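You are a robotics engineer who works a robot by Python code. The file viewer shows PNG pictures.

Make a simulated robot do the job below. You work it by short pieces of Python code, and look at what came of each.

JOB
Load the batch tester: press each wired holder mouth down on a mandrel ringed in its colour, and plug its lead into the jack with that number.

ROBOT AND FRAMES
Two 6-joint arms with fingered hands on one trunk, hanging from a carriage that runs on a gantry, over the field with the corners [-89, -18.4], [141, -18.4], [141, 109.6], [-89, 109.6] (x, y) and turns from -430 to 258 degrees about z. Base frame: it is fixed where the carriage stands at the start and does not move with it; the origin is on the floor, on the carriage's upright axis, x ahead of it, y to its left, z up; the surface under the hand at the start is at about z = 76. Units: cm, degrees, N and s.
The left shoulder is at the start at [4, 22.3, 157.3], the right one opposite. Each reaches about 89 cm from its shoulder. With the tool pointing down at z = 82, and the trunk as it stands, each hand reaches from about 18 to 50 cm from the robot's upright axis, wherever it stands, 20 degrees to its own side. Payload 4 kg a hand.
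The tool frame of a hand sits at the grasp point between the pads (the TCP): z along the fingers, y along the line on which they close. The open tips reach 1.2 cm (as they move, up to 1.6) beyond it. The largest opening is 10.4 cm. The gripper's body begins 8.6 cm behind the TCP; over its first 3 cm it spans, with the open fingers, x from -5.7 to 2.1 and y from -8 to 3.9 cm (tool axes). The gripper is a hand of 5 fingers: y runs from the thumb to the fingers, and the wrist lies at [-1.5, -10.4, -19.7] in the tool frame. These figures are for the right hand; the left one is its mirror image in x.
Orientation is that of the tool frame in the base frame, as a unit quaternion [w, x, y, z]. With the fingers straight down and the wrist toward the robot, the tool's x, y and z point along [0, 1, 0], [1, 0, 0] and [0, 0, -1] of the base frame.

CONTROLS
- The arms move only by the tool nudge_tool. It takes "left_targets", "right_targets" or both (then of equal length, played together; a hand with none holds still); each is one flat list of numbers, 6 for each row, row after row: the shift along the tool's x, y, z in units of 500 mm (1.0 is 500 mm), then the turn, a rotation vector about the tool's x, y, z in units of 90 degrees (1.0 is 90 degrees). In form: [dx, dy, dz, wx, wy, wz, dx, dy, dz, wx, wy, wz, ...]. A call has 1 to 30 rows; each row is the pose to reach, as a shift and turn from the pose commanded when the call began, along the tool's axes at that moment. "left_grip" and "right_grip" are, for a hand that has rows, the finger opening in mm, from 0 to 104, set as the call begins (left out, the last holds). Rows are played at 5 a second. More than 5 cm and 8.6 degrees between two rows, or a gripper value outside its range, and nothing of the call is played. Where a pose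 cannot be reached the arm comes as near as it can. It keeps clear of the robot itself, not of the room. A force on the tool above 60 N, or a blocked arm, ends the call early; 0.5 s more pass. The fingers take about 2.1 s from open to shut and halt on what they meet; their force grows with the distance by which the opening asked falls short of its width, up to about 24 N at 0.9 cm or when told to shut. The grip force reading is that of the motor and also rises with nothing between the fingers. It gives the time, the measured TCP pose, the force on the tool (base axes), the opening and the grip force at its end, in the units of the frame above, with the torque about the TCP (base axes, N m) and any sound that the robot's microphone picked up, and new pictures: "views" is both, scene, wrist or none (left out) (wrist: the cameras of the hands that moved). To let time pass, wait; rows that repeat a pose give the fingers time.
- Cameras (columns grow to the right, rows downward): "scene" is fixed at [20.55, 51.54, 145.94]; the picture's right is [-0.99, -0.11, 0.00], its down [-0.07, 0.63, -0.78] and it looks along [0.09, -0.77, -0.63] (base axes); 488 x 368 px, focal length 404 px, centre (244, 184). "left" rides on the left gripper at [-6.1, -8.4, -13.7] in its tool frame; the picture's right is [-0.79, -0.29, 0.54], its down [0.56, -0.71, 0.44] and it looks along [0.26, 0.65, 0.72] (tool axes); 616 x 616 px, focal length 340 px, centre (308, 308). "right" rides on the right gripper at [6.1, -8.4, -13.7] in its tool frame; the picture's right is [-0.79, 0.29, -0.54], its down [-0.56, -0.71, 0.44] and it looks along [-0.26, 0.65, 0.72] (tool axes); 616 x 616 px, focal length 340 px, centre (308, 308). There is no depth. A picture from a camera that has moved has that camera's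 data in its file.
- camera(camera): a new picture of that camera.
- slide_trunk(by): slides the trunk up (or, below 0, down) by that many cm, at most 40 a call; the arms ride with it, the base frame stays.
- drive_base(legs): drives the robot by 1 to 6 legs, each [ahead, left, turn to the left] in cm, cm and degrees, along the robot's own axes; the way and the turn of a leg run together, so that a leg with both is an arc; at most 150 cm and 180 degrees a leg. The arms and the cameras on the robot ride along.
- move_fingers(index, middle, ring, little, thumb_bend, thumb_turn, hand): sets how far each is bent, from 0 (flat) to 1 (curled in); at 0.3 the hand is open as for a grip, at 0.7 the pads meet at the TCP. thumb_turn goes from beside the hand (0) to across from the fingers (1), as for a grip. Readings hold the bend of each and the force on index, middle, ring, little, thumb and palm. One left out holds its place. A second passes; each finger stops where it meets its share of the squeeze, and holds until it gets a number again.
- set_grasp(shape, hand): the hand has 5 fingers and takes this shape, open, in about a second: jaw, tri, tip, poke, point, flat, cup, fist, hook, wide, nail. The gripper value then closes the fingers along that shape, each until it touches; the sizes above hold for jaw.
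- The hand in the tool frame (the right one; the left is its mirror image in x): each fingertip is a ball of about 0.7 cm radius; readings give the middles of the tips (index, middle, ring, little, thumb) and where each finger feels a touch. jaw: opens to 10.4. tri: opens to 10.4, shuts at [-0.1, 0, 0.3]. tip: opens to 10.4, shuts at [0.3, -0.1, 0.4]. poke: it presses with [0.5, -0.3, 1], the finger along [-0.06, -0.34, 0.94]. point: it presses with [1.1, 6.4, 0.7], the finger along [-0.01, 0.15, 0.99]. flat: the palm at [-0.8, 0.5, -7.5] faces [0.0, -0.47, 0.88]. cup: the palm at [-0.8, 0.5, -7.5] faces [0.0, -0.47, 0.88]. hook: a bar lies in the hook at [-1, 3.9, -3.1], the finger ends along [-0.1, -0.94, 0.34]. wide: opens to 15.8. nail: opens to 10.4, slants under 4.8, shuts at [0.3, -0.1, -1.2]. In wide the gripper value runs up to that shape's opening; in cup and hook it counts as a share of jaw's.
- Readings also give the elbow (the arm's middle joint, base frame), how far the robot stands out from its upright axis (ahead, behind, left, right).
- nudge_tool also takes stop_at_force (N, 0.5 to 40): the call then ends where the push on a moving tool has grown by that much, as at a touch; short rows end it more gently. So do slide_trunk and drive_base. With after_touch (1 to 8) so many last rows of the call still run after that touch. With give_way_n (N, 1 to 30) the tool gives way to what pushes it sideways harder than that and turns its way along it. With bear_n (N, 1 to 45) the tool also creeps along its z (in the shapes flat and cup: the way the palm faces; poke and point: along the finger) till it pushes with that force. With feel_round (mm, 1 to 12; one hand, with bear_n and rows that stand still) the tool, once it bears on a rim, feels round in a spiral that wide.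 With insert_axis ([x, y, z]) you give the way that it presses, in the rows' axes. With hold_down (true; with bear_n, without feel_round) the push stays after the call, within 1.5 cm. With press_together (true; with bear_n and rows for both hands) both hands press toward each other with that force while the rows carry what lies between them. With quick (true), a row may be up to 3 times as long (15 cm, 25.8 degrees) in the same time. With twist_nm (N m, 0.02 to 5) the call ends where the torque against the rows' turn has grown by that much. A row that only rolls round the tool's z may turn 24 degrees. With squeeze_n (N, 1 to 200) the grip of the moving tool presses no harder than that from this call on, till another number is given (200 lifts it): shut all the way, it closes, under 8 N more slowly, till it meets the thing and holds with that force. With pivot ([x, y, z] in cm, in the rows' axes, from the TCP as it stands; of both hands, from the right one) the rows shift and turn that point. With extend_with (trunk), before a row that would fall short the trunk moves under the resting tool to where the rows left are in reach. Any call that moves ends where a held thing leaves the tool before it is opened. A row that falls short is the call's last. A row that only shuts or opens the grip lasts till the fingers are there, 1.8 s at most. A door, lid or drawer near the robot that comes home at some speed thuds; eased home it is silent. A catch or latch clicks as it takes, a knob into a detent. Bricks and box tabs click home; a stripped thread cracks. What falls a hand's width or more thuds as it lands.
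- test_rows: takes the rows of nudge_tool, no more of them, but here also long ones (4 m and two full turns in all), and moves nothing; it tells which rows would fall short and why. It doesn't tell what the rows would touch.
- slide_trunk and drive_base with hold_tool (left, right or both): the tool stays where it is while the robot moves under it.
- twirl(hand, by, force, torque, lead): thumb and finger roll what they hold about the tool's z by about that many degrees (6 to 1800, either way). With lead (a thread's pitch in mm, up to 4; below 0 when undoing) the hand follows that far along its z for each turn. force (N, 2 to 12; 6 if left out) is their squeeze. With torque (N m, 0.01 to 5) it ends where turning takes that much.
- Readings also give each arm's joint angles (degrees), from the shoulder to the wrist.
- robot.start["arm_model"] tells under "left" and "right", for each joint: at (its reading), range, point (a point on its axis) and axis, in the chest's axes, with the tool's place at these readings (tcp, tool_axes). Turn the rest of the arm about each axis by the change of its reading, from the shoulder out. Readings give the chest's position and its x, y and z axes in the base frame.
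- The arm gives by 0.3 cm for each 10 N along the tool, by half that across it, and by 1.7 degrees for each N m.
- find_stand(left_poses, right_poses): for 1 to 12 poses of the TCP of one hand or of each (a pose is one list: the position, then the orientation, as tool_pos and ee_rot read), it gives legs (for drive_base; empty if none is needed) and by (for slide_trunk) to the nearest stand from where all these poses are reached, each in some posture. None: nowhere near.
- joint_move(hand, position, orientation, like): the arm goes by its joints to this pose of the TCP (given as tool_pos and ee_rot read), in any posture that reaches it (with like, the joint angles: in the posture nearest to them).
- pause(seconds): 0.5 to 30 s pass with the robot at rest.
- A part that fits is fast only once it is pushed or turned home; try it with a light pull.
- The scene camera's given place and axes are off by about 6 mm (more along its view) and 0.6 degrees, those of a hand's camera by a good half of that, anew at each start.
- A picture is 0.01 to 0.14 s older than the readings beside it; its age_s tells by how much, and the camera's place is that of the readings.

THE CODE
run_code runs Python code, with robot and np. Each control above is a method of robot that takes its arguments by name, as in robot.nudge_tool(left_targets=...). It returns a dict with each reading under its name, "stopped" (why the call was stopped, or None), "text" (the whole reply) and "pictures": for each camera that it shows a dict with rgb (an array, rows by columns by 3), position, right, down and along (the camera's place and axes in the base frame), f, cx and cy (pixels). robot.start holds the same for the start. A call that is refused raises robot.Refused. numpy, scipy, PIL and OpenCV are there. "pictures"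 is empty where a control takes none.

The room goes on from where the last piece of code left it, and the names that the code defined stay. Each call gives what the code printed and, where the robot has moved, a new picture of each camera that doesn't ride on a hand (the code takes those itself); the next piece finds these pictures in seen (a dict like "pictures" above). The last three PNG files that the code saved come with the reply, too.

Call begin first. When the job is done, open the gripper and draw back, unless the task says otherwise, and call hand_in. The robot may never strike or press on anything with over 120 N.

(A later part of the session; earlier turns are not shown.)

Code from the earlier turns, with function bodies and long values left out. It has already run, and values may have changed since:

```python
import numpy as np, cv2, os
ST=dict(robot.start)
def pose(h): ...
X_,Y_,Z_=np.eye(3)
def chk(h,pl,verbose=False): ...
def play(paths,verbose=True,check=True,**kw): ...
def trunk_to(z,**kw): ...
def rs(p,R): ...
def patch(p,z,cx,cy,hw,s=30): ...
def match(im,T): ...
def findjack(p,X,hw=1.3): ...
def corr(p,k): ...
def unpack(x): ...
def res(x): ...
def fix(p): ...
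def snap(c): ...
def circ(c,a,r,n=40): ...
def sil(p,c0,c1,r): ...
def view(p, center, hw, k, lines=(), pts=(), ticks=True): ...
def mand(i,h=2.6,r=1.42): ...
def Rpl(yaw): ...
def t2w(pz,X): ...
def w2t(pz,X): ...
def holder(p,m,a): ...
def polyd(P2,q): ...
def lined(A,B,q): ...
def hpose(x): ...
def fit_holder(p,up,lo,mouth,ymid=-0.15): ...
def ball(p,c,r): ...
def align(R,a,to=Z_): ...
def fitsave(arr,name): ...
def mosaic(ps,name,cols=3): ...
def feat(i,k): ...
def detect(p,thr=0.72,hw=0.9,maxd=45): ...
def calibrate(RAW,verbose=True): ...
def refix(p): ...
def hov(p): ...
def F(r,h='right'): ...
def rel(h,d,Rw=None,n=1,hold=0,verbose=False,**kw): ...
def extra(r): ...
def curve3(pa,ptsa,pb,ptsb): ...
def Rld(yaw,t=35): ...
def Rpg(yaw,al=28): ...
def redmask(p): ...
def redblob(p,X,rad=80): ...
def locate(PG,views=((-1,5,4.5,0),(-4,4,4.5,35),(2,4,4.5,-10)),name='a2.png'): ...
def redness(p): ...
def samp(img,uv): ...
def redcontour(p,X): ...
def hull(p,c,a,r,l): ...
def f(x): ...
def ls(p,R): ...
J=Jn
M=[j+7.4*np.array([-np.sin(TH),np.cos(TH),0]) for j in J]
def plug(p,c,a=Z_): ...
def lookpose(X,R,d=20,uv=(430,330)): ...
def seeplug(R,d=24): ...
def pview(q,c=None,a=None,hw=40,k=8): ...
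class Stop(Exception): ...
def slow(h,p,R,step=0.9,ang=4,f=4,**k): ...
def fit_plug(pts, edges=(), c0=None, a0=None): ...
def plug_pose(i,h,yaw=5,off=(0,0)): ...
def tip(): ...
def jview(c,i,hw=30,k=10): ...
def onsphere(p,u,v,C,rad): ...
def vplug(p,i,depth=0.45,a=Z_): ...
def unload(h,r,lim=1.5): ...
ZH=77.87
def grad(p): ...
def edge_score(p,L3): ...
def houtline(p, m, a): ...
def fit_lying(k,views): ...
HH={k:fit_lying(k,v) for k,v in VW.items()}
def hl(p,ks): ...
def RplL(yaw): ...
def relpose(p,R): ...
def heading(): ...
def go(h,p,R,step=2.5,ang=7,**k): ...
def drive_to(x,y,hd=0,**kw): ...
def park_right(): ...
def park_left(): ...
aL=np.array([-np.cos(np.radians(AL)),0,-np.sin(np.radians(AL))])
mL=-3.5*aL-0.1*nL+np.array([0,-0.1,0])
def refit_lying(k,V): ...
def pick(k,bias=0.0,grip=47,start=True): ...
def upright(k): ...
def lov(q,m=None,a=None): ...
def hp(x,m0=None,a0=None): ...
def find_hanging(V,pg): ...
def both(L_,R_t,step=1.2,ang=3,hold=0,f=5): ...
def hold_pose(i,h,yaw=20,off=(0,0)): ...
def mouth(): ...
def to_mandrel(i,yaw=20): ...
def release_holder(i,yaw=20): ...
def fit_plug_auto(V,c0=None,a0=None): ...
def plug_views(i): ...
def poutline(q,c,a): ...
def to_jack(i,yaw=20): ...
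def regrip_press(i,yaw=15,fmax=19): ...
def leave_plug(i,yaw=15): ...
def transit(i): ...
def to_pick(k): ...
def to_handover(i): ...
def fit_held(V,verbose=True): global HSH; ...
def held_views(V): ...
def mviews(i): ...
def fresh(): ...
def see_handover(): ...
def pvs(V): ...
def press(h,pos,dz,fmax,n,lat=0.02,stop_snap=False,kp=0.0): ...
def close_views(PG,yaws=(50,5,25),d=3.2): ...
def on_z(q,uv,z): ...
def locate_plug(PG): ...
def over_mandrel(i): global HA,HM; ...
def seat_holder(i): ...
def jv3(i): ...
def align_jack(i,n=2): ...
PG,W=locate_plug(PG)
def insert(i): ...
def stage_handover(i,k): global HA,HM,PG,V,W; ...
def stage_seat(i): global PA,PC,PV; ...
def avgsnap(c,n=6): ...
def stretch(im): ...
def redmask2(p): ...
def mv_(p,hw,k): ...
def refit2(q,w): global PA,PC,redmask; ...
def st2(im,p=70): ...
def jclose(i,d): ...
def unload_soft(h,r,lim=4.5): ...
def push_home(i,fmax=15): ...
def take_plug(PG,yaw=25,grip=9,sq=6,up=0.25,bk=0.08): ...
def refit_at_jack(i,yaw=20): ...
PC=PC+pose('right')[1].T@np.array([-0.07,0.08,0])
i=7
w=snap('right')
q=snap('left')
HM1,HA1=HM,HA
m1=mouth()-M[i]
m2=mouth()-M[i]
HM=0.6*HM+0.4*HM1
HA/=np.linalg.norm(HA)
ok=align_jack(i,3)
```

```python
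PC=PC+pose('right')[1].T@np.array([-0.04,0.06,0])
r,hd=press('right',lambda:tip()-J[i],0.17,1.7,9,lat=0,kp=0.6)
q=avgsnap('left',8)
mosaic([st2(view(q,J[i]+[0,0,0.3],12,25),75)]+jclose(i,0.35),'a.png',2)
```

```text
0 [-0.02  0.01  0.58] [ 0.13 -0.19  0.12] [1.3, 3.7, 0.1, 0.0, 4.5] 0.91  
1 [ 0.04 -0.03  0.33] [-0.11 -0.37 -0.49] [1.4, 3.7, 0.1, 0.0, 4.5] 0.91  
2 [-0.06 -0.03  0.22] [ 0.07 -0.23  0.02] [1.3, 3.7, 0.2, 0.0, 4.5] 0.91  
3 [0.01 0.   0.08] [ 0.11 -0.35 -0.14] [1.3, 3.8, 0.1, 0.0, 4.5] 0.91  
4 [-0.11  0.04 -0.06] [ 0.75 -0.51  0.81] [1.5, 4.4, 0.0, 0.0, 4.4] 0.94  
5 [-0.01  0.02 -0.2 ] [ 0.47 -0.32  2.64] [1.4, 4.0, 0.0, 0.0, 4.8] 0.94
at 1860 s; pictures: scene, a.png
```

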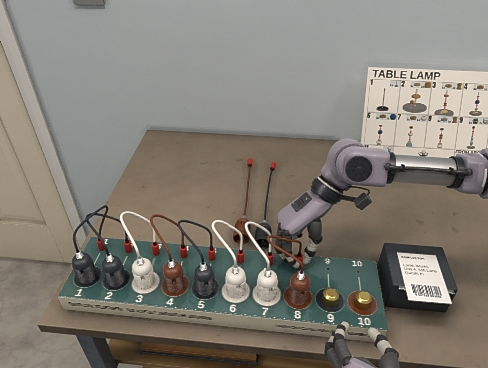

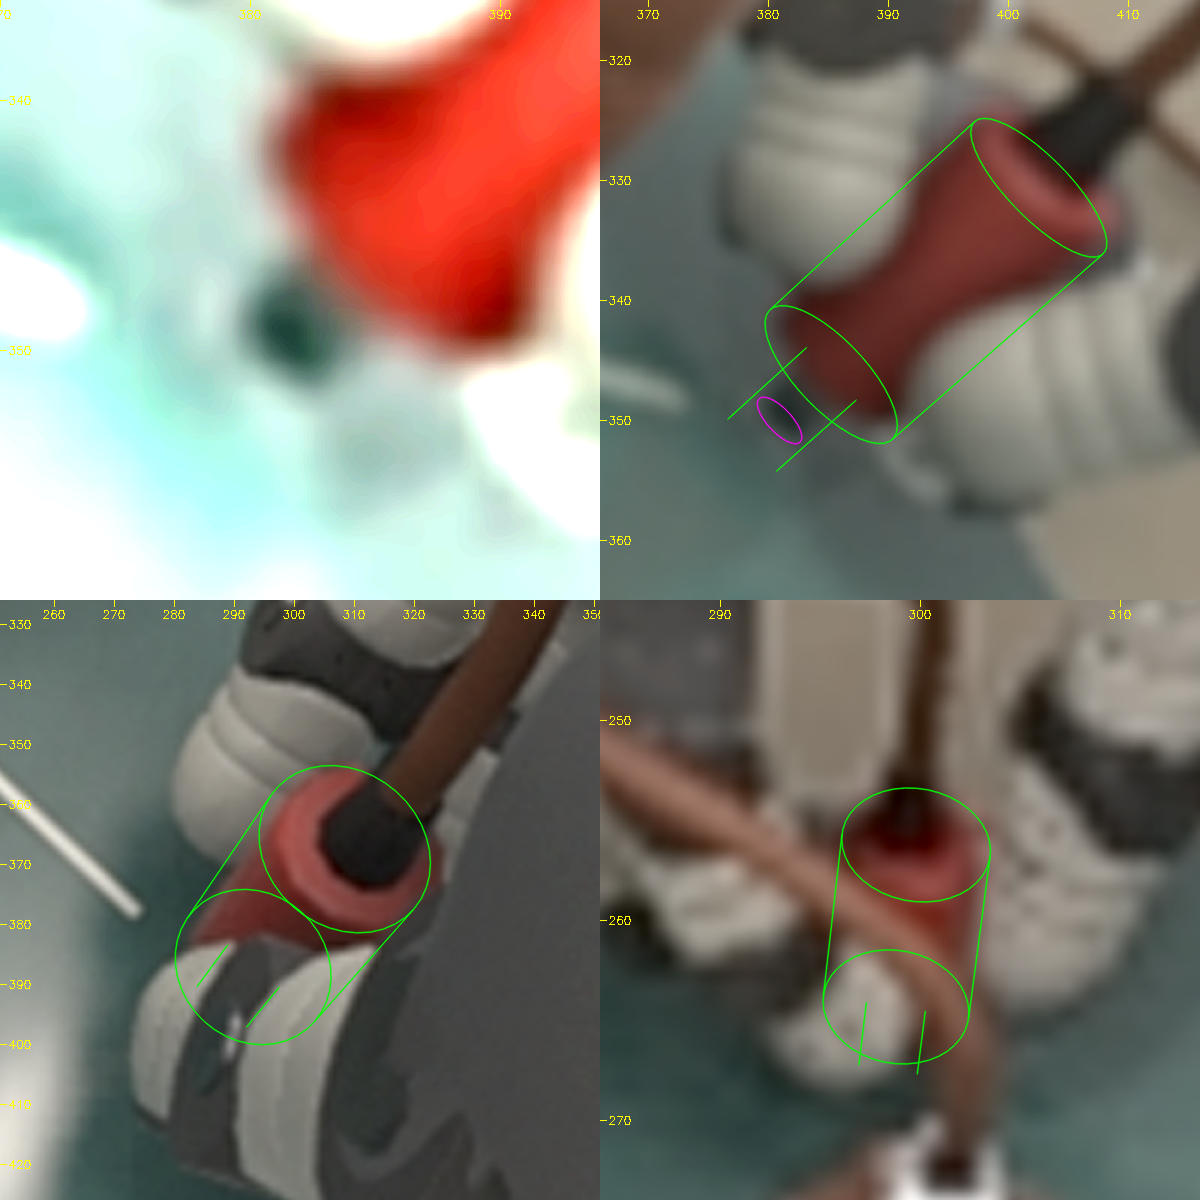

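```python
def tipz(): return min(t2w(pose('right'),np.array(t))[2] for t in ST['right_fingertips'])-0.7-J[0][2]
def push(i,fmax=16,ft=(0.6,-0.8),n=12,dz=0.17):
    heard=[]; r=fresh()
    for k in range(n):
        f=F(r); d=np.clip((f[:2]-ft)*0.05,-.1,.1)
        r=rel('right',(d[0],d[1],-dz),hold=3); ex=extra(r); heard+=[v for k_,v in ex if k_=='heard']
        print(k,tip()-J[i],F(r),ST['right_finger forces'][:5],round(tipz(),2),r['stopped'] or '',ex or '')
        if r['stopped'] or np.linalg.norm(F(r))>fmax or heard or tipz()<0.15: break
    return r,heard
r=rel('right',(0,0.08,0),hold=3,right_grip=0,squeeze_n=14); print(tip()-J[i],F(r),ST['right_finger forces'],tipz())
r,hd=push(i)
mosaic(jclose(i,1.0 if hd else 0.6),'a.png',3)
```

```text
[ 0.01  0.05 -0.24] [ 0.65 -1.41  2.23] [4.8, 8.5, 0.1, 0.0, 12.1, 0.0] 0.863051032436104
0 [ 0.03  0.03 -0.35] [ 0.22 -1.39  3.8 ] [4.9, 8.8, 0.0, 0.0, 12.3] 0.76  
1 [ 0.19  0.09 -0.42] [-0.33 -1.12  5.47] [5.0, 8.5, 0.0, 0.0, 12.8] 0.68  
2 [-0.06  0.01 -0.54] [ 0.62 -1.09  7.24] [5.0, 9.0, 0.0, 0.1, 12.9] 0.57  
3 [ 0.15 -0.02 -0.62] [-1.16 -0.78  9.85] [5.3, 8.2, 0.0, 0.0, 14.1] 0.49  
4 [ 0.1   0.05 -0.72] [ 0.63 -1.09  8.2 ] [5.4, 10.0, 0.1, 0.1, 13.1] 0.39  
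5 [ 0.12  0.05 -0.75] [-0.16  0.06 10.2 ] [5.2, 12.4, 0.1, 0.1, 14.1] 0.36  
6 [ 0.07  0.02 -0.9 ] [-0.72 -0.73 12.19] [5.3, 14.7, 0.0, 0.0, 15.1] 0.23  
7 [ 0.08  0.03 -0.92] [-1.53  0.55 15.21] [5.1, 17.1, 0.0, 0.0, 15.6] 0.21  
8 [ 0.15  0.03 -0.98] [-1.15 -0.19 18.08] [5.0, 20.2, 0.0, 0.0, 16.6] 0.15  [('heard', 'snap')]
at 1870 s; pictures: scene, a.png
```

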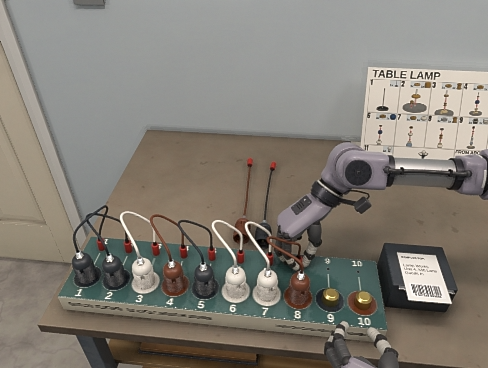

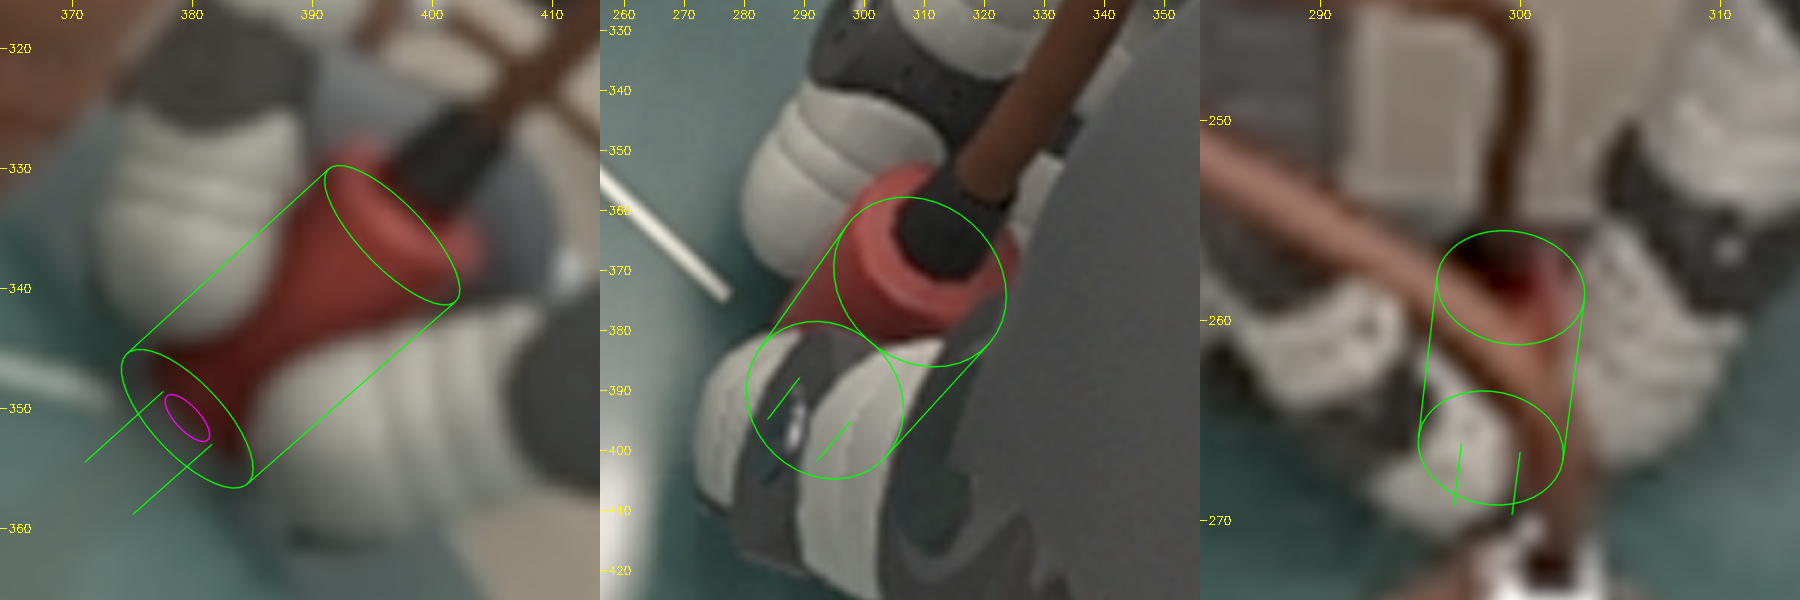

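```python
def regrip_up(i,depth=0.5,fmax=16,zz=0.8):
    r=rel('right',(0,0,0),hold=4,right_grip=24)
    R=Rld(20,12); cP=J[i]+[0,-0.02,2.25-depth]; gp=np.array([-0.22,0.0,zz]); tgt=cP-R@gp
    slow('right',tgt,R,step=0.3,ang=2.5,hold=2,f=3,verbose=False); slow('right',tgt,R,hold=2,f=2.5,verbose=False); fresh()
    ims=jclose(i,depth); print(pose('right')[0]-tgt)
    return tgt,ims
r=unload_soft('right',r)
tgt,im0=regrip_up(i,0.9)
mosaic(im0,'a.png',3)
```

```text
unloaded [ 3.96 -1.01  4.46]
[-0.07  0.07  0.03]
at 1878 s; pictures: scene, a.png
```

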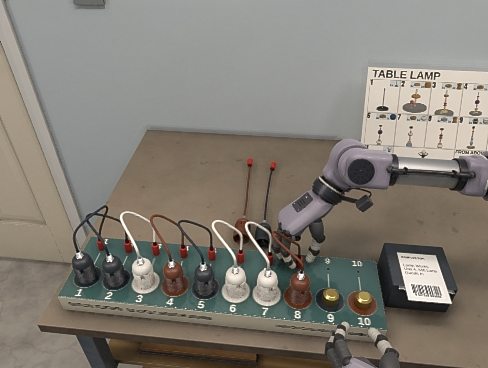

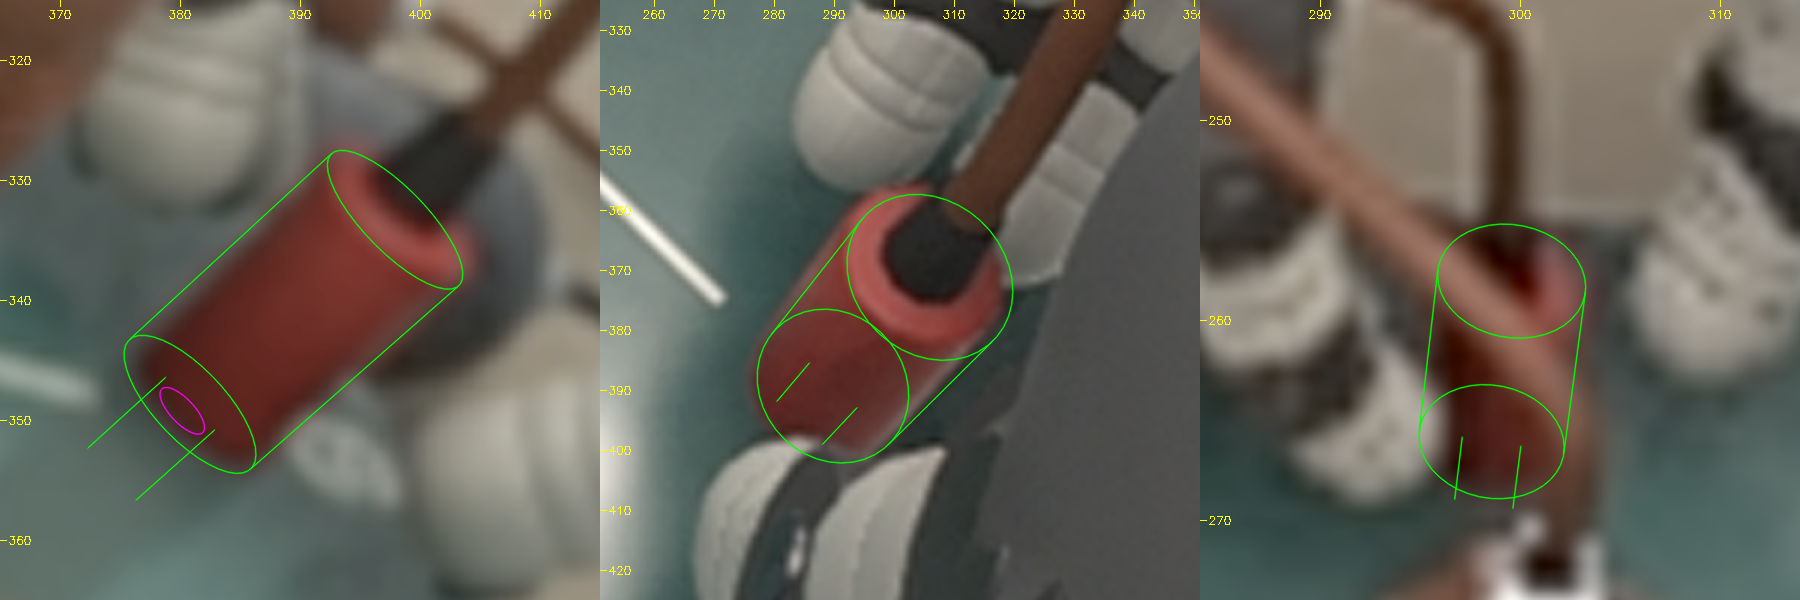

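```python
r=rel('right',(0,0,0),hold=4,right_grip=0,squeeze_n=14); print(F(r),ST['right_finger forces'])
PC=pose('right')[1].T@(J[i]+[0,0,1.35]-pose('right')[0]); PA=pose('right')[1].T@Z_
r,hd=push(i,fmax=12.5,ft=(0.3,-0.4),n=8)
r=unload_soft('right',r)
ims=leave_plug(i); mosaic(ims,'a.png',2)
```

```text
[ 0.41 -0.11 -0.1 ] [6.3, 7.5, 0.1, 0.0, 12.5, 0.0]
0 [ 0.05  0.   -0.93] [-0.03 -0.64  2.6 ] [6.9, 8.0, 0.0, 0.1, 14.7] 0.97  
1 [ 0.12  0.02 -0.9 ] [-0.34 -0.25  6.07] [7.4, 8.2, 0.1, 0.0, 15.6] 1.0  
2 [ 0.15 -0.01 -0.93] [-1.45 -0.37  8.63] [7.5, 7.6, 0.0, 0.1, 16.4] 0.97  
3 [ 0.15  0.02 -1.15] [-1.13  0.15 10.1 ] [7.5, 7.9, 0.1, 0.1, 16.6] 0.75  
4 [ 0.15  0.01 -1.2 ] [-1.23 -0.18 13.91] [7.8, 8.6, 0.0, 0.1, 17.4] 0.64  
unloaded [1.92 0.4  2.51]
at 1895 s; pictures: scene, a.png
```

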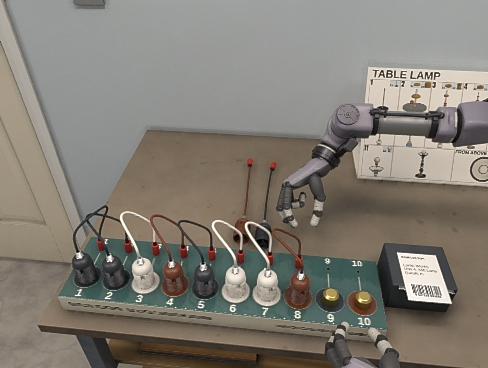

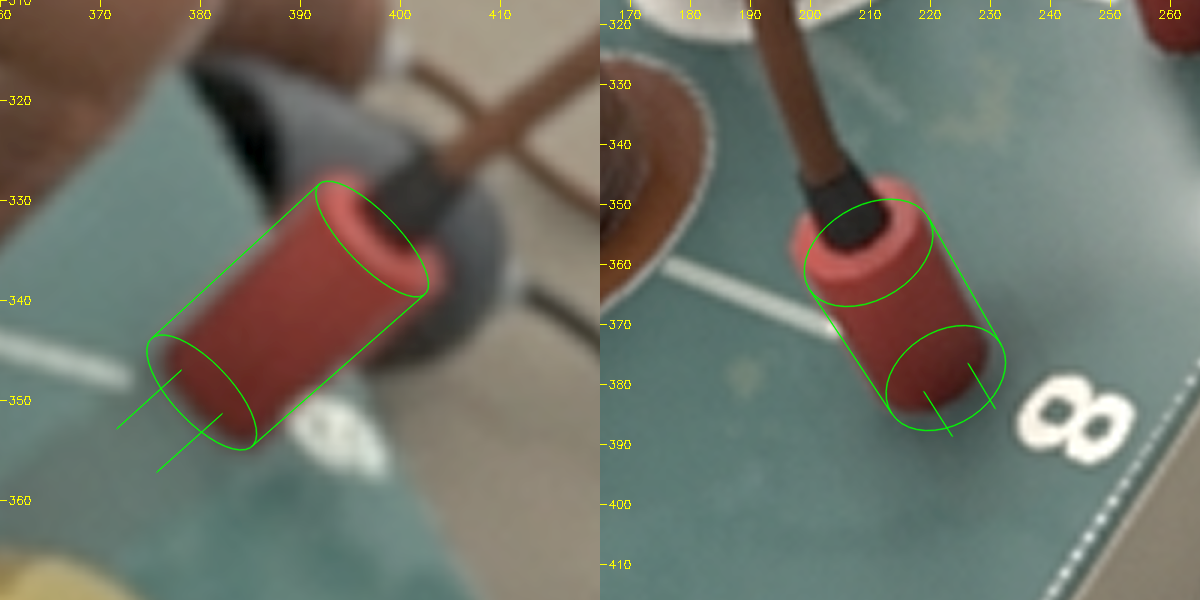

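```python
transit(7); i=8; k=7
V=to_pick(k); refit_lying(k,V); refit_lying(6,V)
mosaic([view(q,(HH[k][0]+3,HH[k][1]-3,ZH),120,3,hl(q,[6,7])) for q in V],'a.png',2)
```

```text
holder 7 [ 23.59 -10.45   1.49] -> [ 23.93 -10.34   0.06]
holder 6 [ 28.9  -11.4    0.56] -> [ 28.97 -11.46  -0.45]
at 1916 s; pictures: scene, a.png
```

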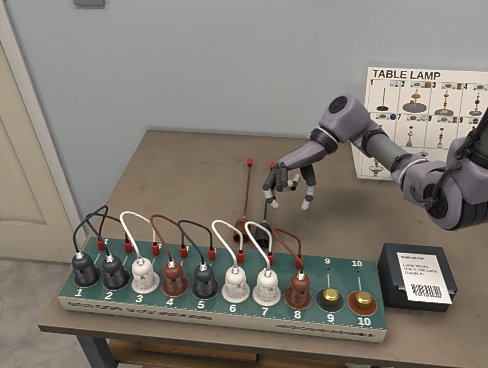

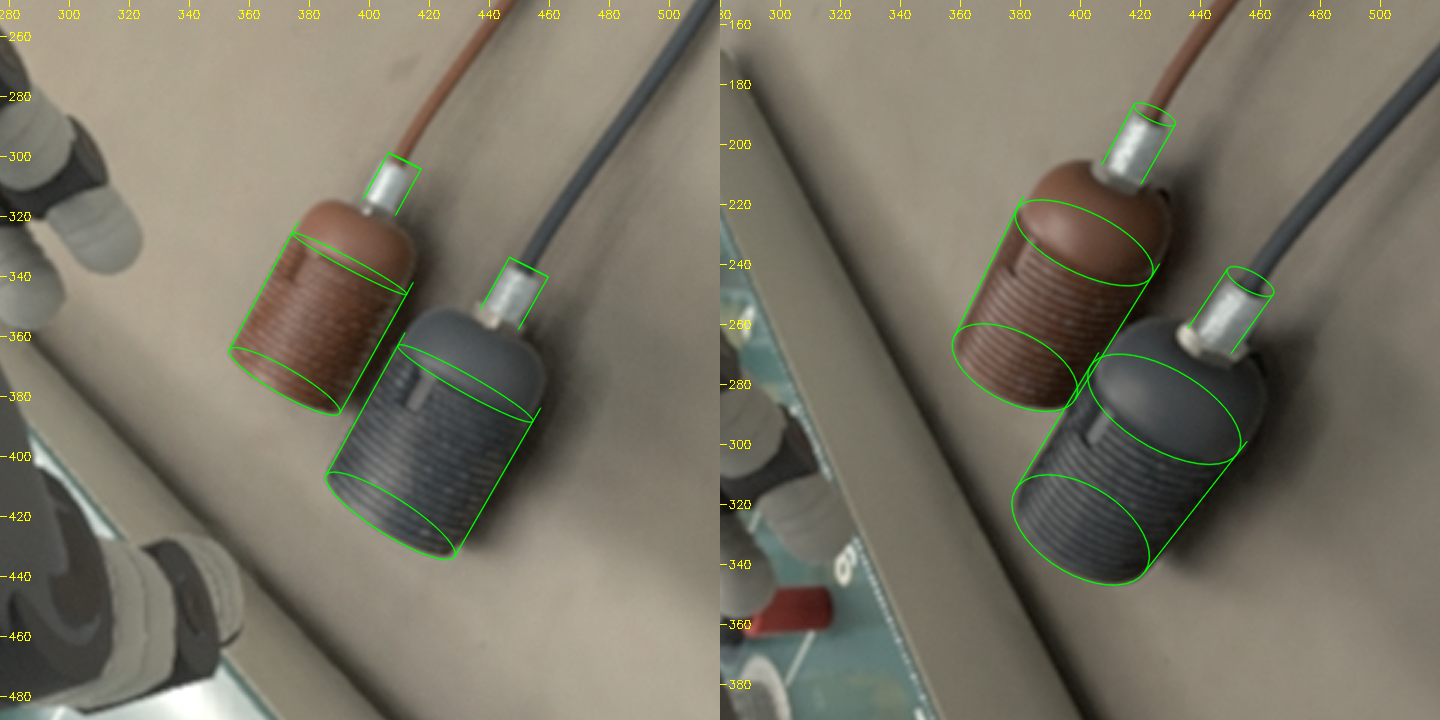

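```python
tgt,R=pick(k,bias=-0.47,grip=45)
q=snap('left'); mosaic([view(q,t2w(pose('left'),mL+3*aL),150,2.4,lov(q)+hl(q,[6]))],'b.png',1)
stage_handover(i,k)
```

```text
down [-0.15  0.13 -0.1 ] [-0.11 -0.03 -0.24] False None
t=1922.5 stop=None
  left: p=[23.43, -13.69, 77.87] F=[0.19, -0.05, 0.08] T=[-0.01, 0.0, 0.05] w=2.98 gf=23.8 ff=[11.6, 10.8, 0.0, 0.1, 21.3, 0.0] j=[14, 2, 0, 46, -46, -83, 71]
  !! left_touch: [[-0.71, 1.85, 0.23], [0.9, 1.93, 0.39], None, None, [0.24, -1.73, 0.22]]
[[-0.81, 2.29, 0.37], [0.98, 2.31, 0.38], [2.63, -0.52, -6.33], [4.2, -0.82, -6.74], [0.11, -2.16, 0.37]]
t=1929.0 stop=None
  left: p=[23.99, -19.41, 101.09] F=[-0.55, -0.21, -0.23] T=[-0.02, -0.02, 0.03] w=3.07 gf=18.0 ff=[7.7, 9.1, 0.0, 0.0, 15.9, 0.0] j=[-31, 27, 0, 117, -28, -41, 127]
  !! left_touch: [[-0.73, 1.87, 0.21], [0.86, 1.93, 0.46], None, None, [0.19, -1.78, 0.23]]
[ 3.8  -1.04 99.62]
held: y,n,axial,tilt y,tilt n,shift [ 0.18 -0.02  0.06  3.12  3.85 -0.17 -0.03  0.07] -17.14
held: y,n,axial,tilt y,tilt n,shift [ 0.18 -0.02  0.06  3.12  3.83 -0.16 -0.02  0.07] -17.13
held: y,n,axial,tilt y,tilt n,shift [ 0.18 -0.02  0.06  3.15  3.87 -0.16 -0.01  0.07] -17.12
held: y,n,axial,tilt y,tilt n,shift [ 0.17 -0.01  0.05  3.25  3.67 -0.15 -0.01  0.08] -17.08
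plug [ 4.04 -8.22 89.26] [array([0.1, 0.1]), array([-0. , -0.1])] [np.int32(398), np.int32(412)]
plug rel. mouth [  0.24  -7.19 -10.36]
plug [ 4.14 -8.05 88.71] [array([-1. ,  0.7]), array([-1.5,  0.1]), array([ 2.1, -0.6])] [ 0.1   0.17 -0.55] [1000, 949, 962]
at 1961 s; pictures: scene, b.png, a.png
```

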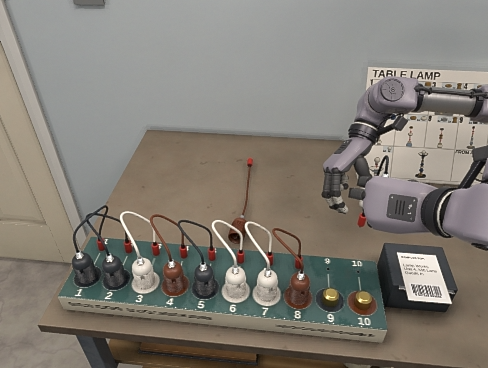

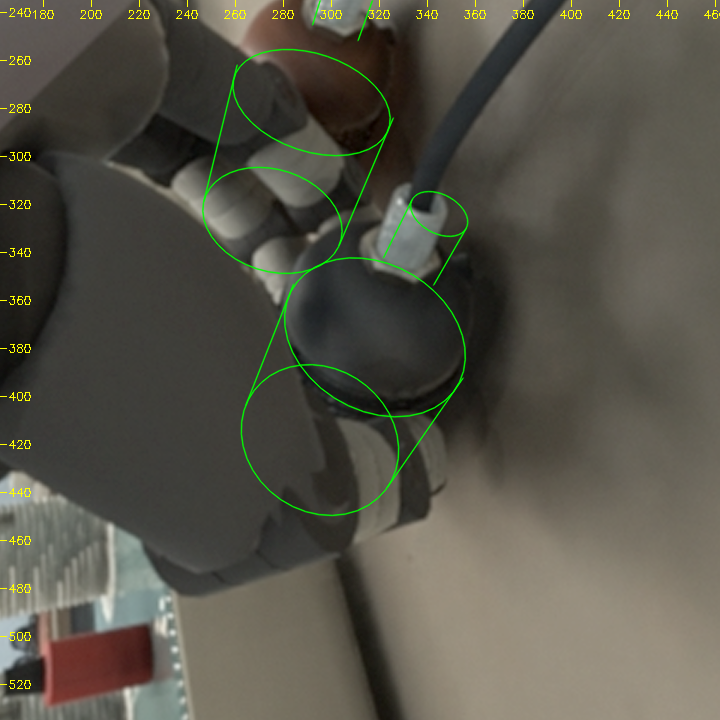

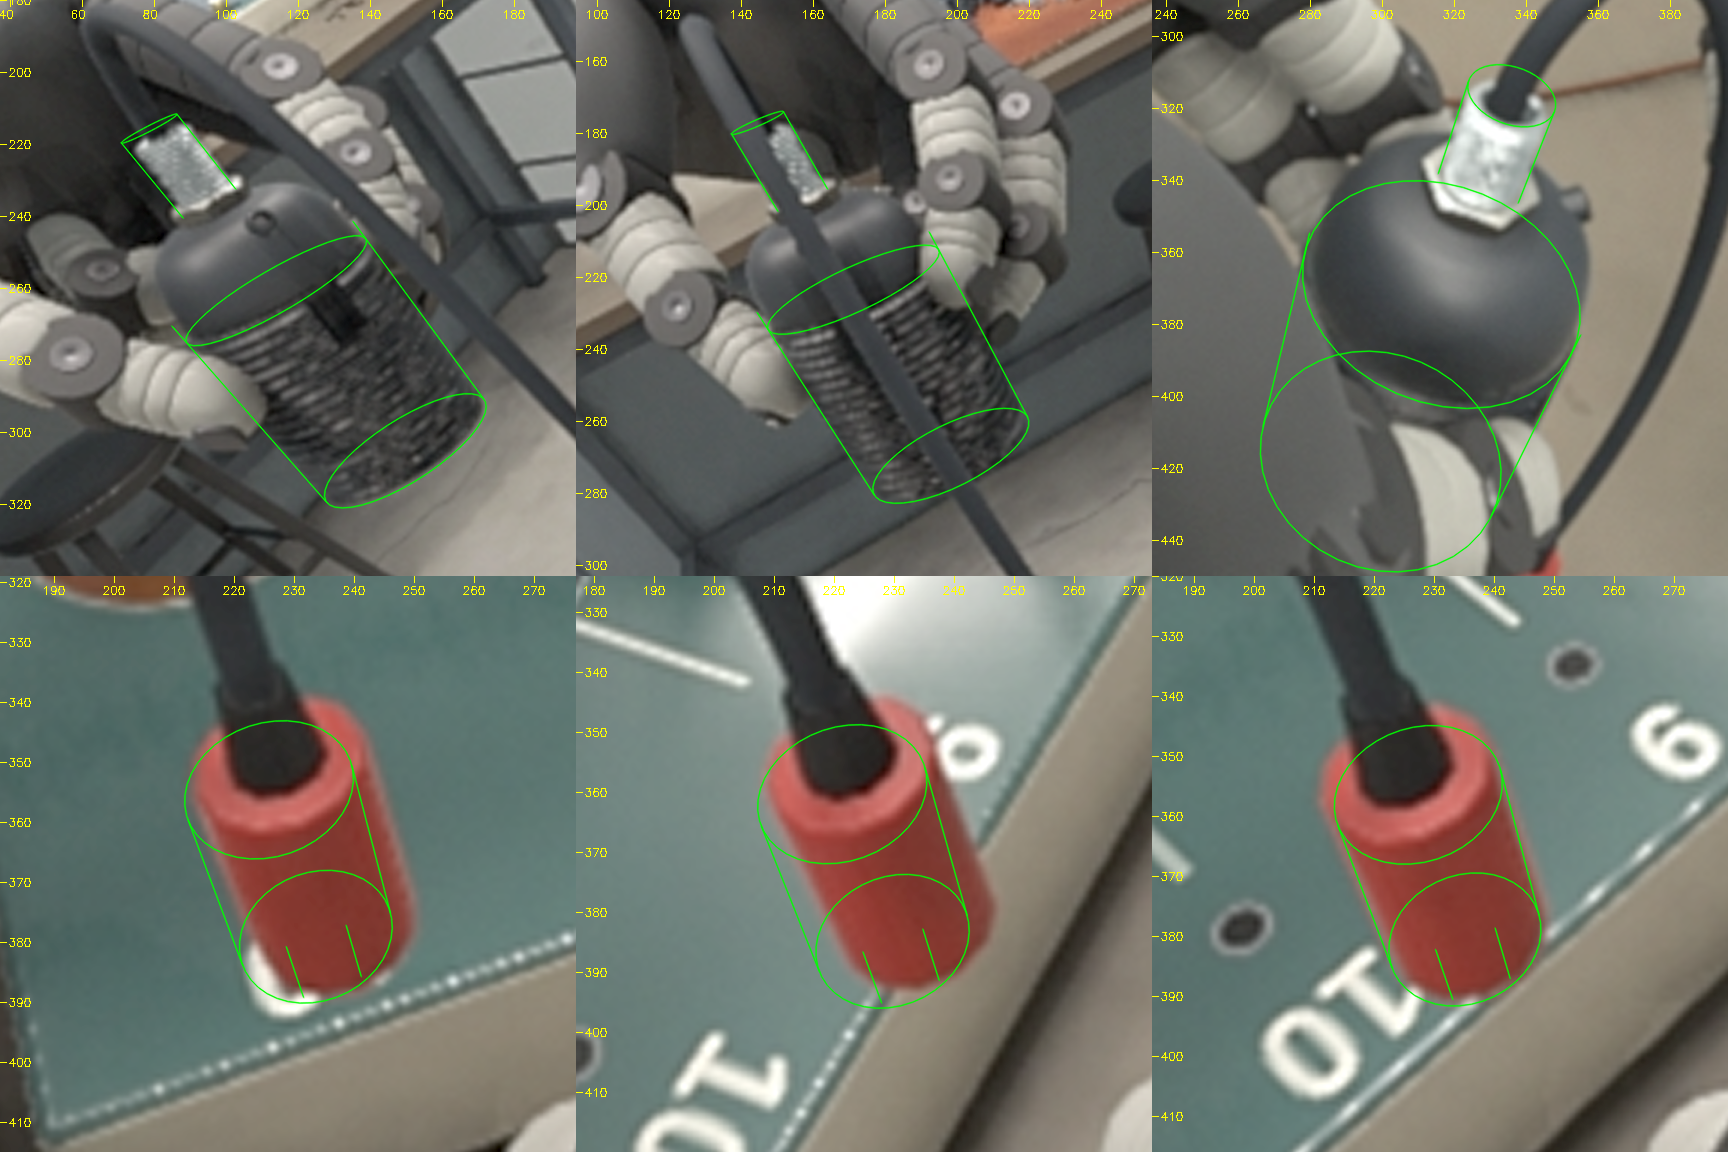

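```python
def plug_at(z):
    b=redblob(W[-1],PG,60); return on_z(W[-1],b[0],z)
PG=plug_at(89.12); print(PG)
ims=take_plug(PG,up=0.22); mosaic(ims,'b.png',3)
HM0,HA0=HM,HA
mosaic(over_mandrel(i),'a.png',3)
```

```text
[ 3.91 -8.25 89.12]
pre-grip correction [0.03 0.09 0.  ] 963
at grip: blob [296.47 387.65] 870
t=1967.0 stop=None
  right: p=[4.17, -8.35, 90.11] F=[0.13, 0.1, 0.07] T=[-0.01, 0.0, -0.02] w=1.35 gf=6.0 ff=[2.3, 1.4, 0.1, 0.1, 3.9, 0.1] j=[13, -9, 0, 81, 36, -71, -18]
  !! right_touch: [[0.54, 0.68, 0.21], [-0.73, 0.61, 0.5], None, None, [-0.05, -0.68, 0.27]]
t=1968.3 stop=None
  right: p=[4.17, -8.35, 90.11] F=[-0.03, 0.0, -0.05] T=[-0.02, 0.01, -0.01] w=1.1 gf=5.2 ff=[1.9, 1.4, 0.0, 0.0, 3.4, 0.1] j=[13, -9, 0, 81, 36, -71, -18]
  !! right_touch: [[0.53, 0.69, 0.34], [-0.73, 0.6, 0.49], None, None, [0.0, -0.71, 0.35]]
t=1981.2 stop=None
  left: p=[10.14, 5.65, 87.02] F=[-0.1, -0.11, -0.19] T=[0.0, 0.03, -0.01] w=3.01 gf=17.0 ff=[6.2, 8.2, 0.0, 0.0, 13.8, 0.0] j=[4, -10, 0, 87, 23, -38, 20]
  !! left_touch: [[-0.66, 1.91, 0.14], [0.88, 1.97, 0.39], None, None, [0.15, -1.66, 0.16]]
[0.17 0.11 2.63]
held: y,n,axial,tilt y,tilt n,shift [ 0.14 -0.01  0.11  5.23  7.89 -0.13  0.04 -0.  ] -12.56
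held: y,n,axial,tilt y,tilt n,shift [ 0.14 -0.01  0.11  5.24  7.89 -0.13  0.04 -0.  ] -12.56
held: y,n,axial,tilt y,tilt n,shift [ 0.16 -0.01  0.11  4.9   7.98 -0.14 -0.01 -0.11] -12.31
held: y,n,axial,tilt y,tilt n,shift [ 0.03  0.03  0.03  5.38  6.29  0.01 -0.1   0.28] -12.22
mouth [ 0.08 -0.16  2.68] axis [0.01 0.08 1.  ] plug grip [2.3, 1.3, 0.0, 0.1, 3.7, 0.1]
at 1982 s; pictures: scene, b.png, a.png
```

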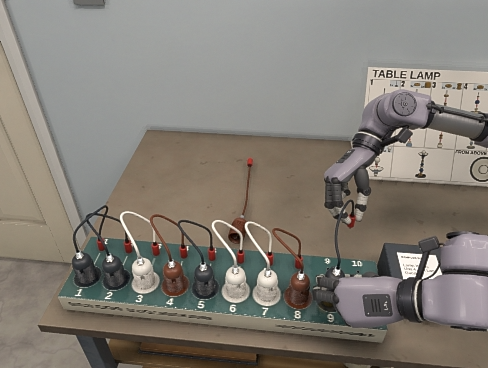

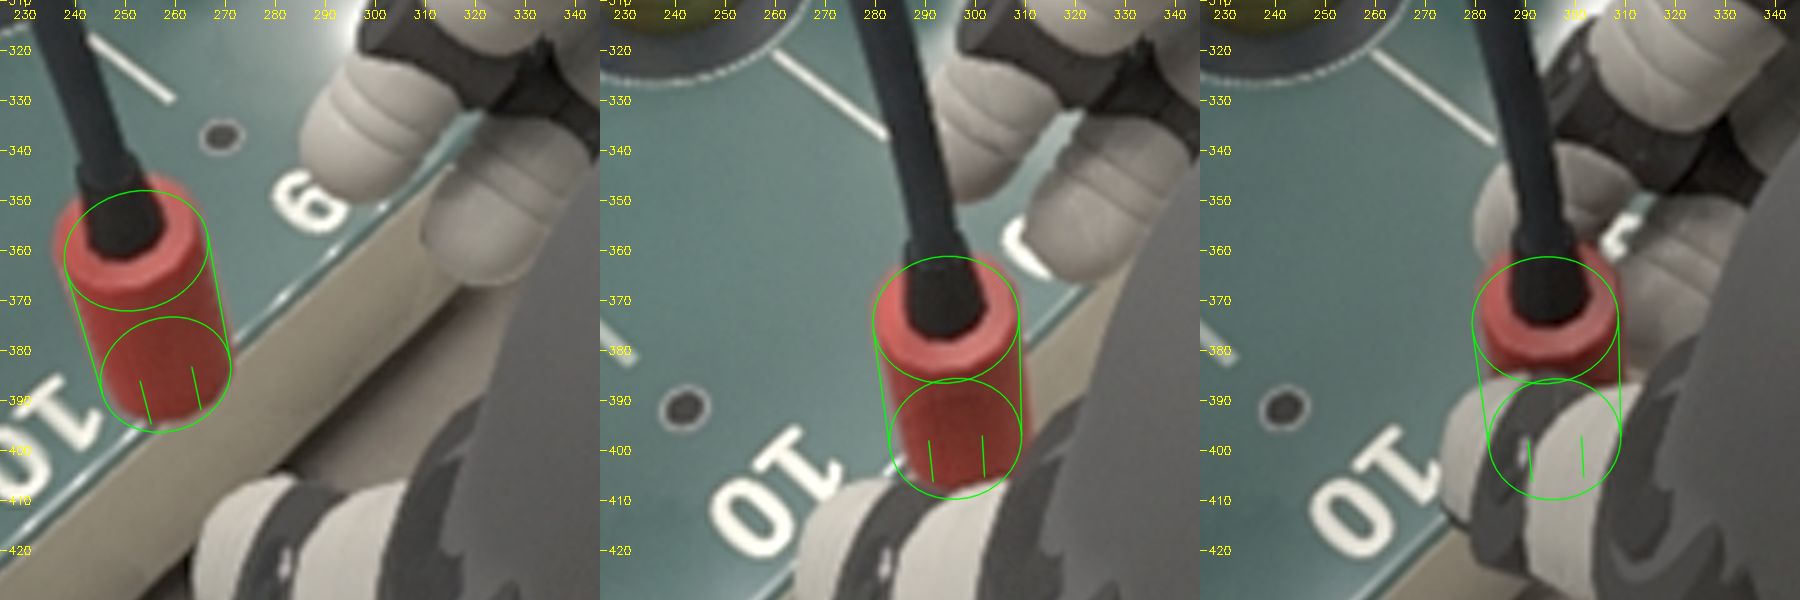

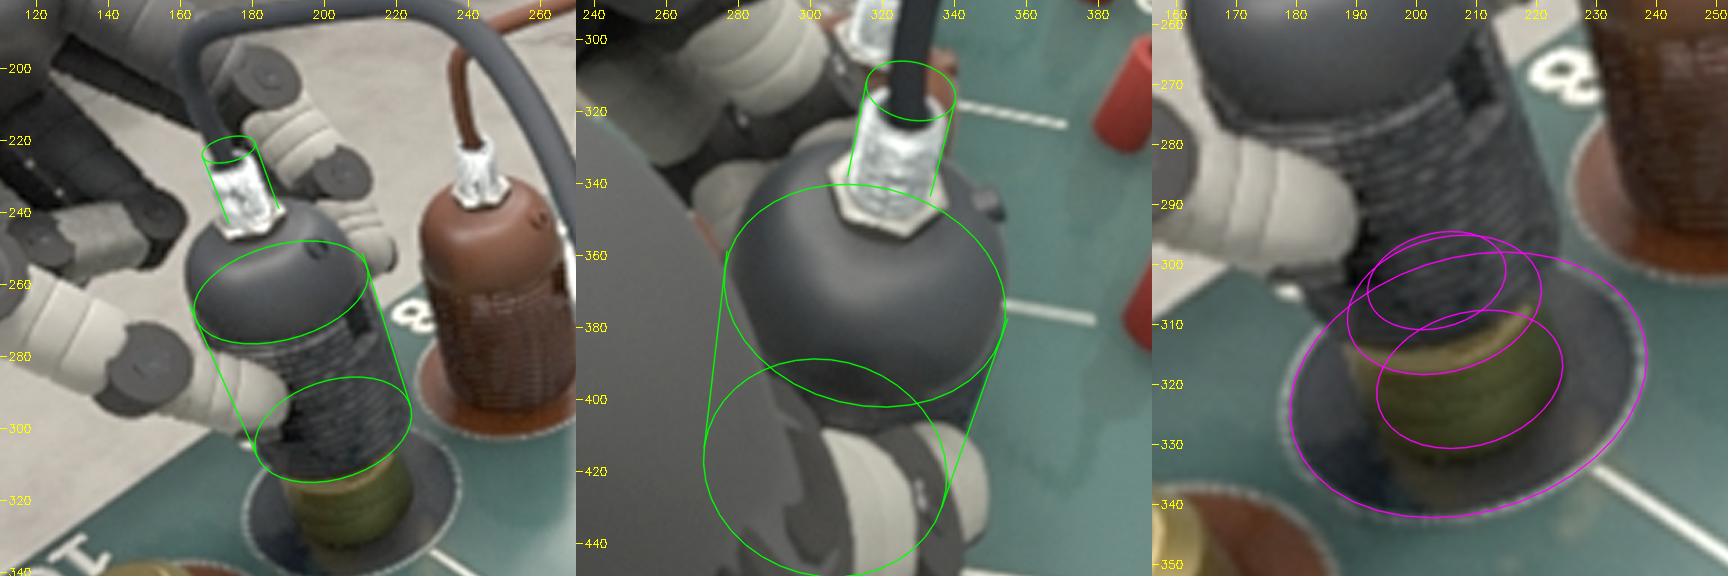

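```python
HM=0.65*HM+0.35*HM0; HA=0.6*HA+0.4*HA0; HA/=np.linalg.norm(HA)
stage_seat(i)
```

```text
[-0.01 -0.04  2.25]
0 [-0.07 -0.04  1.94] [-0.1  -0.06 -0.23] [6.8, 8.1, 0.0, 0.0, 14.1] 3.07  
1 [-0.04 -0.05  1.69] [ 0.13 -0.11 -0.24] [6.1, 8.4, 0.0, 0.0, 13.7] 3.04  
2 [-0.01  0.05  1.39] [-0.6   0.04  0.49] [6.1, 8.0, 0.0, 0.0, 13.9] 3.05  
3 [-0.13 -0.02  1.07] [-0.77 -0.26  1.83] [10.0, 12.0, 0.0, 0.1, 22.0] 2.94  
0 [ 0.03 -0.13  0.9 ] [-0.84  0.01  2.36] [9.8, 12.2, 0.0, 0.0, 21.9] 2.91  
1 [-0.13 -0.02  0.54] [-0.73  0.09  2.28] [9.6, 12.2, 0.0, 0.0, 21.9] 2.91  
2 [-0.09 -0.04  0.49] [-0.9  -0.72  4.44] [9.7, 12.3, 0.1, 0.0, 22.6] 2.91  
3 [-0.12 -0.15  0.51] [-0.56 -0.94  6.74] [10.2, 12.3, 0.0, 0.0, 22.5] 2.91  
4 [-0.12 -0.    0.25] [-1.57 -0.73  8.52] [9.6, 12.3, 0.1, 0.0, 22.8] 2.93  
5 [-0.19 -0.14  0.07] [-0.55 -0.93  7.16] [9.5, 13.3, 0.0, 0.0, 22.9] 2.95  
6 [-0.05 -0.21 -0.01] [-0.56 -1.77  9.8 ] [10.1, 13.1, 0.1, 0.1, 23.1] 2.93  [('heard', 'snap')]
0 [-0.02 -0.24 -0.06] [-1.12 -1.86 12.11] [10.3, 13.0, 0.1, 0.0, 23.4] 2.93  
1 [ 0.01 -0.26 -0.23] [-2.01 -1.39 16.57] [10.1, 13.3, 0.0, 0.1, 23.8] 2.98  
unloaded [0.81 1.58 0.6 ]
t=2030.9 stop=None
  right: p=[1.01, -4.16, 95.47] F=[0.15, -0.09, -0.43] T=[-0.01, -0.02, -0.02] w=1.03 gf=4.8 ff=[2.3, 2.2, 0.0, 0.0, 4.4, 0.0] j=[20, -3, 0, 83, 48, -103, -35]
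  !! right_touch: [[0.53, 0.74, 0.13], [-0.67, 0.56, 0.65], None, None, [0.0, -0.68, 0.28]]
plug c [-0.2   0.04  0.72] a [ 0.55  0.08 -0.83] alpha 56.7 ytilt 4.8 tip [-1.43 -0.15  2.59] shifts [-0.02  0.07  0.06 -0.01] -6.75
[2.3, 2.2, 0.0, 0.0, 4.4, 0.0] 1.03
at 2031 s; pictures: scene, a.png
```

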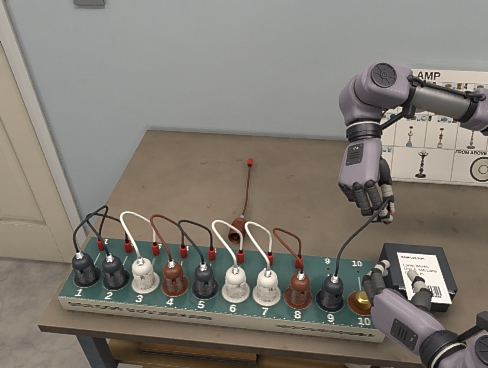

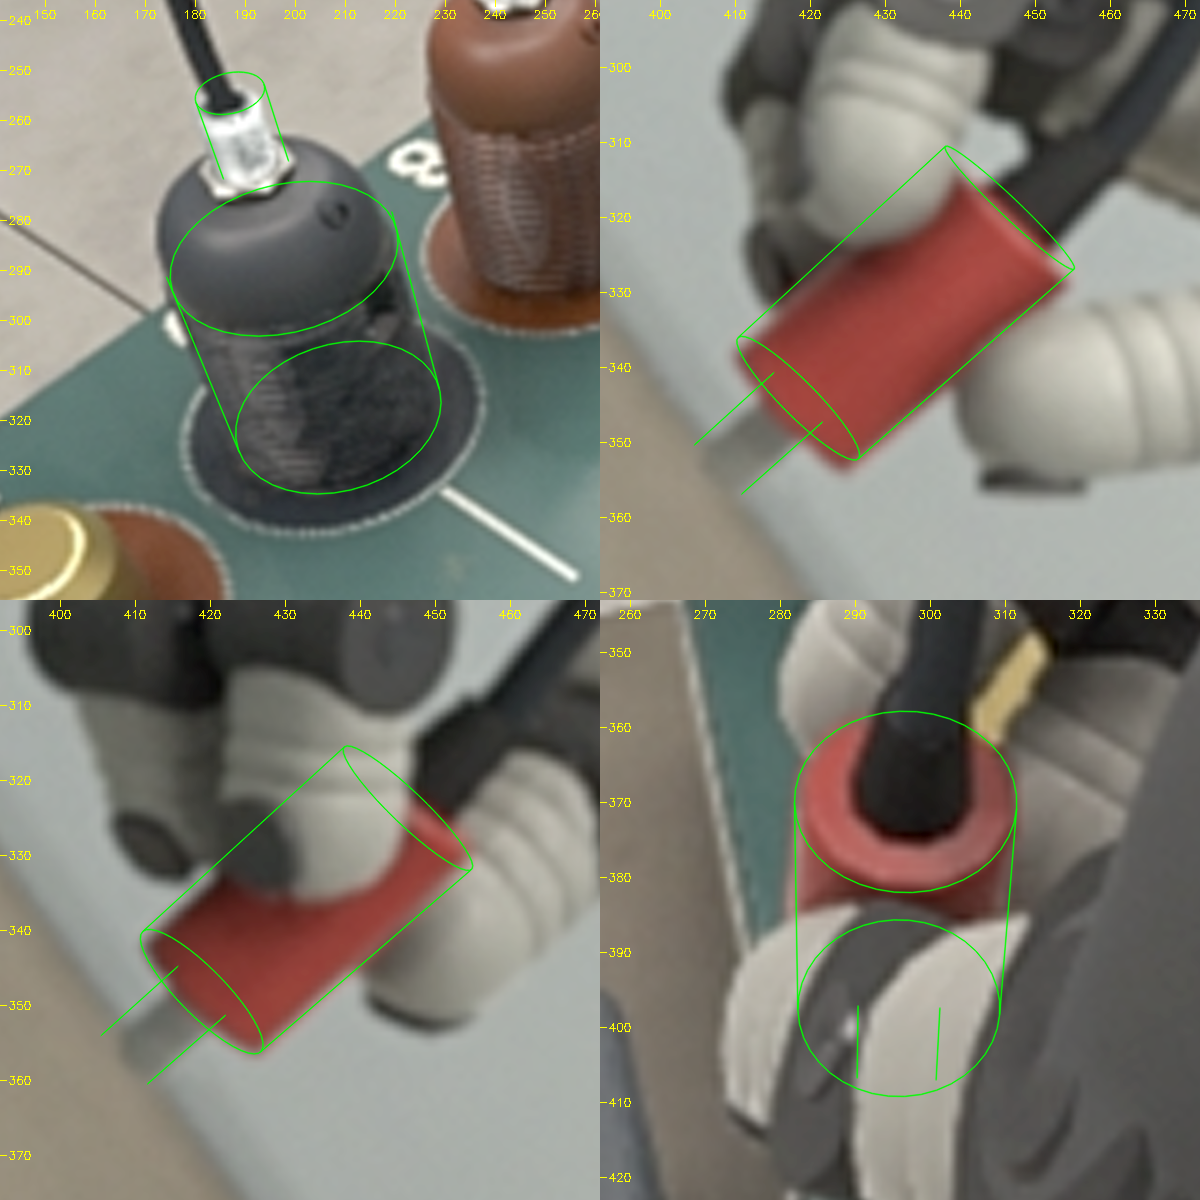

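```python
to_jack(i); ok=align_jack(i,3); print(ok,ST['right_finger forces'])
mosaic(jv3(i),'a.png',3)
```

```text
t=2048.3 stop=None
  right: p=[9.91, -2.23, 84.6] F=[0.69, -0.48, -0.51] T=[0.02, 0.01, 0.01] w=1.19 gf=4.9 ff=[2.6, 1.6, 0.1, 0.0, 3.5, 0.0] j=[10, 3, 0, 80, 48, -63, -22]
  !! right_touch: [[0.43, 0.68, 0.31], [-0.53, 0.6, 0.33], None, None, [-0.02, -0.59, 0.29]]
[-0.11 -0.06  0.69] [[0.65, 1.15, 0.4], [-1.03, 1.0, 0.25], [-2.67, -0.43, -6.54], [-4.32, -0.76, -6.97], [0.03, -1.19, 0.18]]
plug c [-0.23  0.02  0.51] a [ 0.45 -0.07 -0.89] alpha 63.4 ytilt -4.1 tip [-1.23  0.18  2.52] shifts [ 0.02  0.02  0.03 -0.02] -2.22
tip [0.15 0.16 0.9 ] axis [-0.1  -0.16  0.98]
plug c [-0.34  0.12  0.61] a [ 0.44  0.14 -0.89] alpha 63.7 ytilt 8.0 tip [-1.33 -0.19  2.61] shifts [-0.03  0.02 -0.04 -0.01] -2.11
tip [-0.39 -0.23  0.74] axis [0.2  0.06 0.98]
plug c [-0.23  0.08  0.51] a [ 0.29  0.03 -0.96] alpha 73.0 ytilt 1.8 tip [-0.89  0.01  2.66] shifts [-0.02  0.07 -0.04 -0.03] -2.94
tip [0.07 0.52 0.73] axis [-0.04 -0.19  0.98]
False [2.5, 1.9, 0.1, 0.1, 3.6, 0.0]
at 2056 s; pictures: scene, a.png
```

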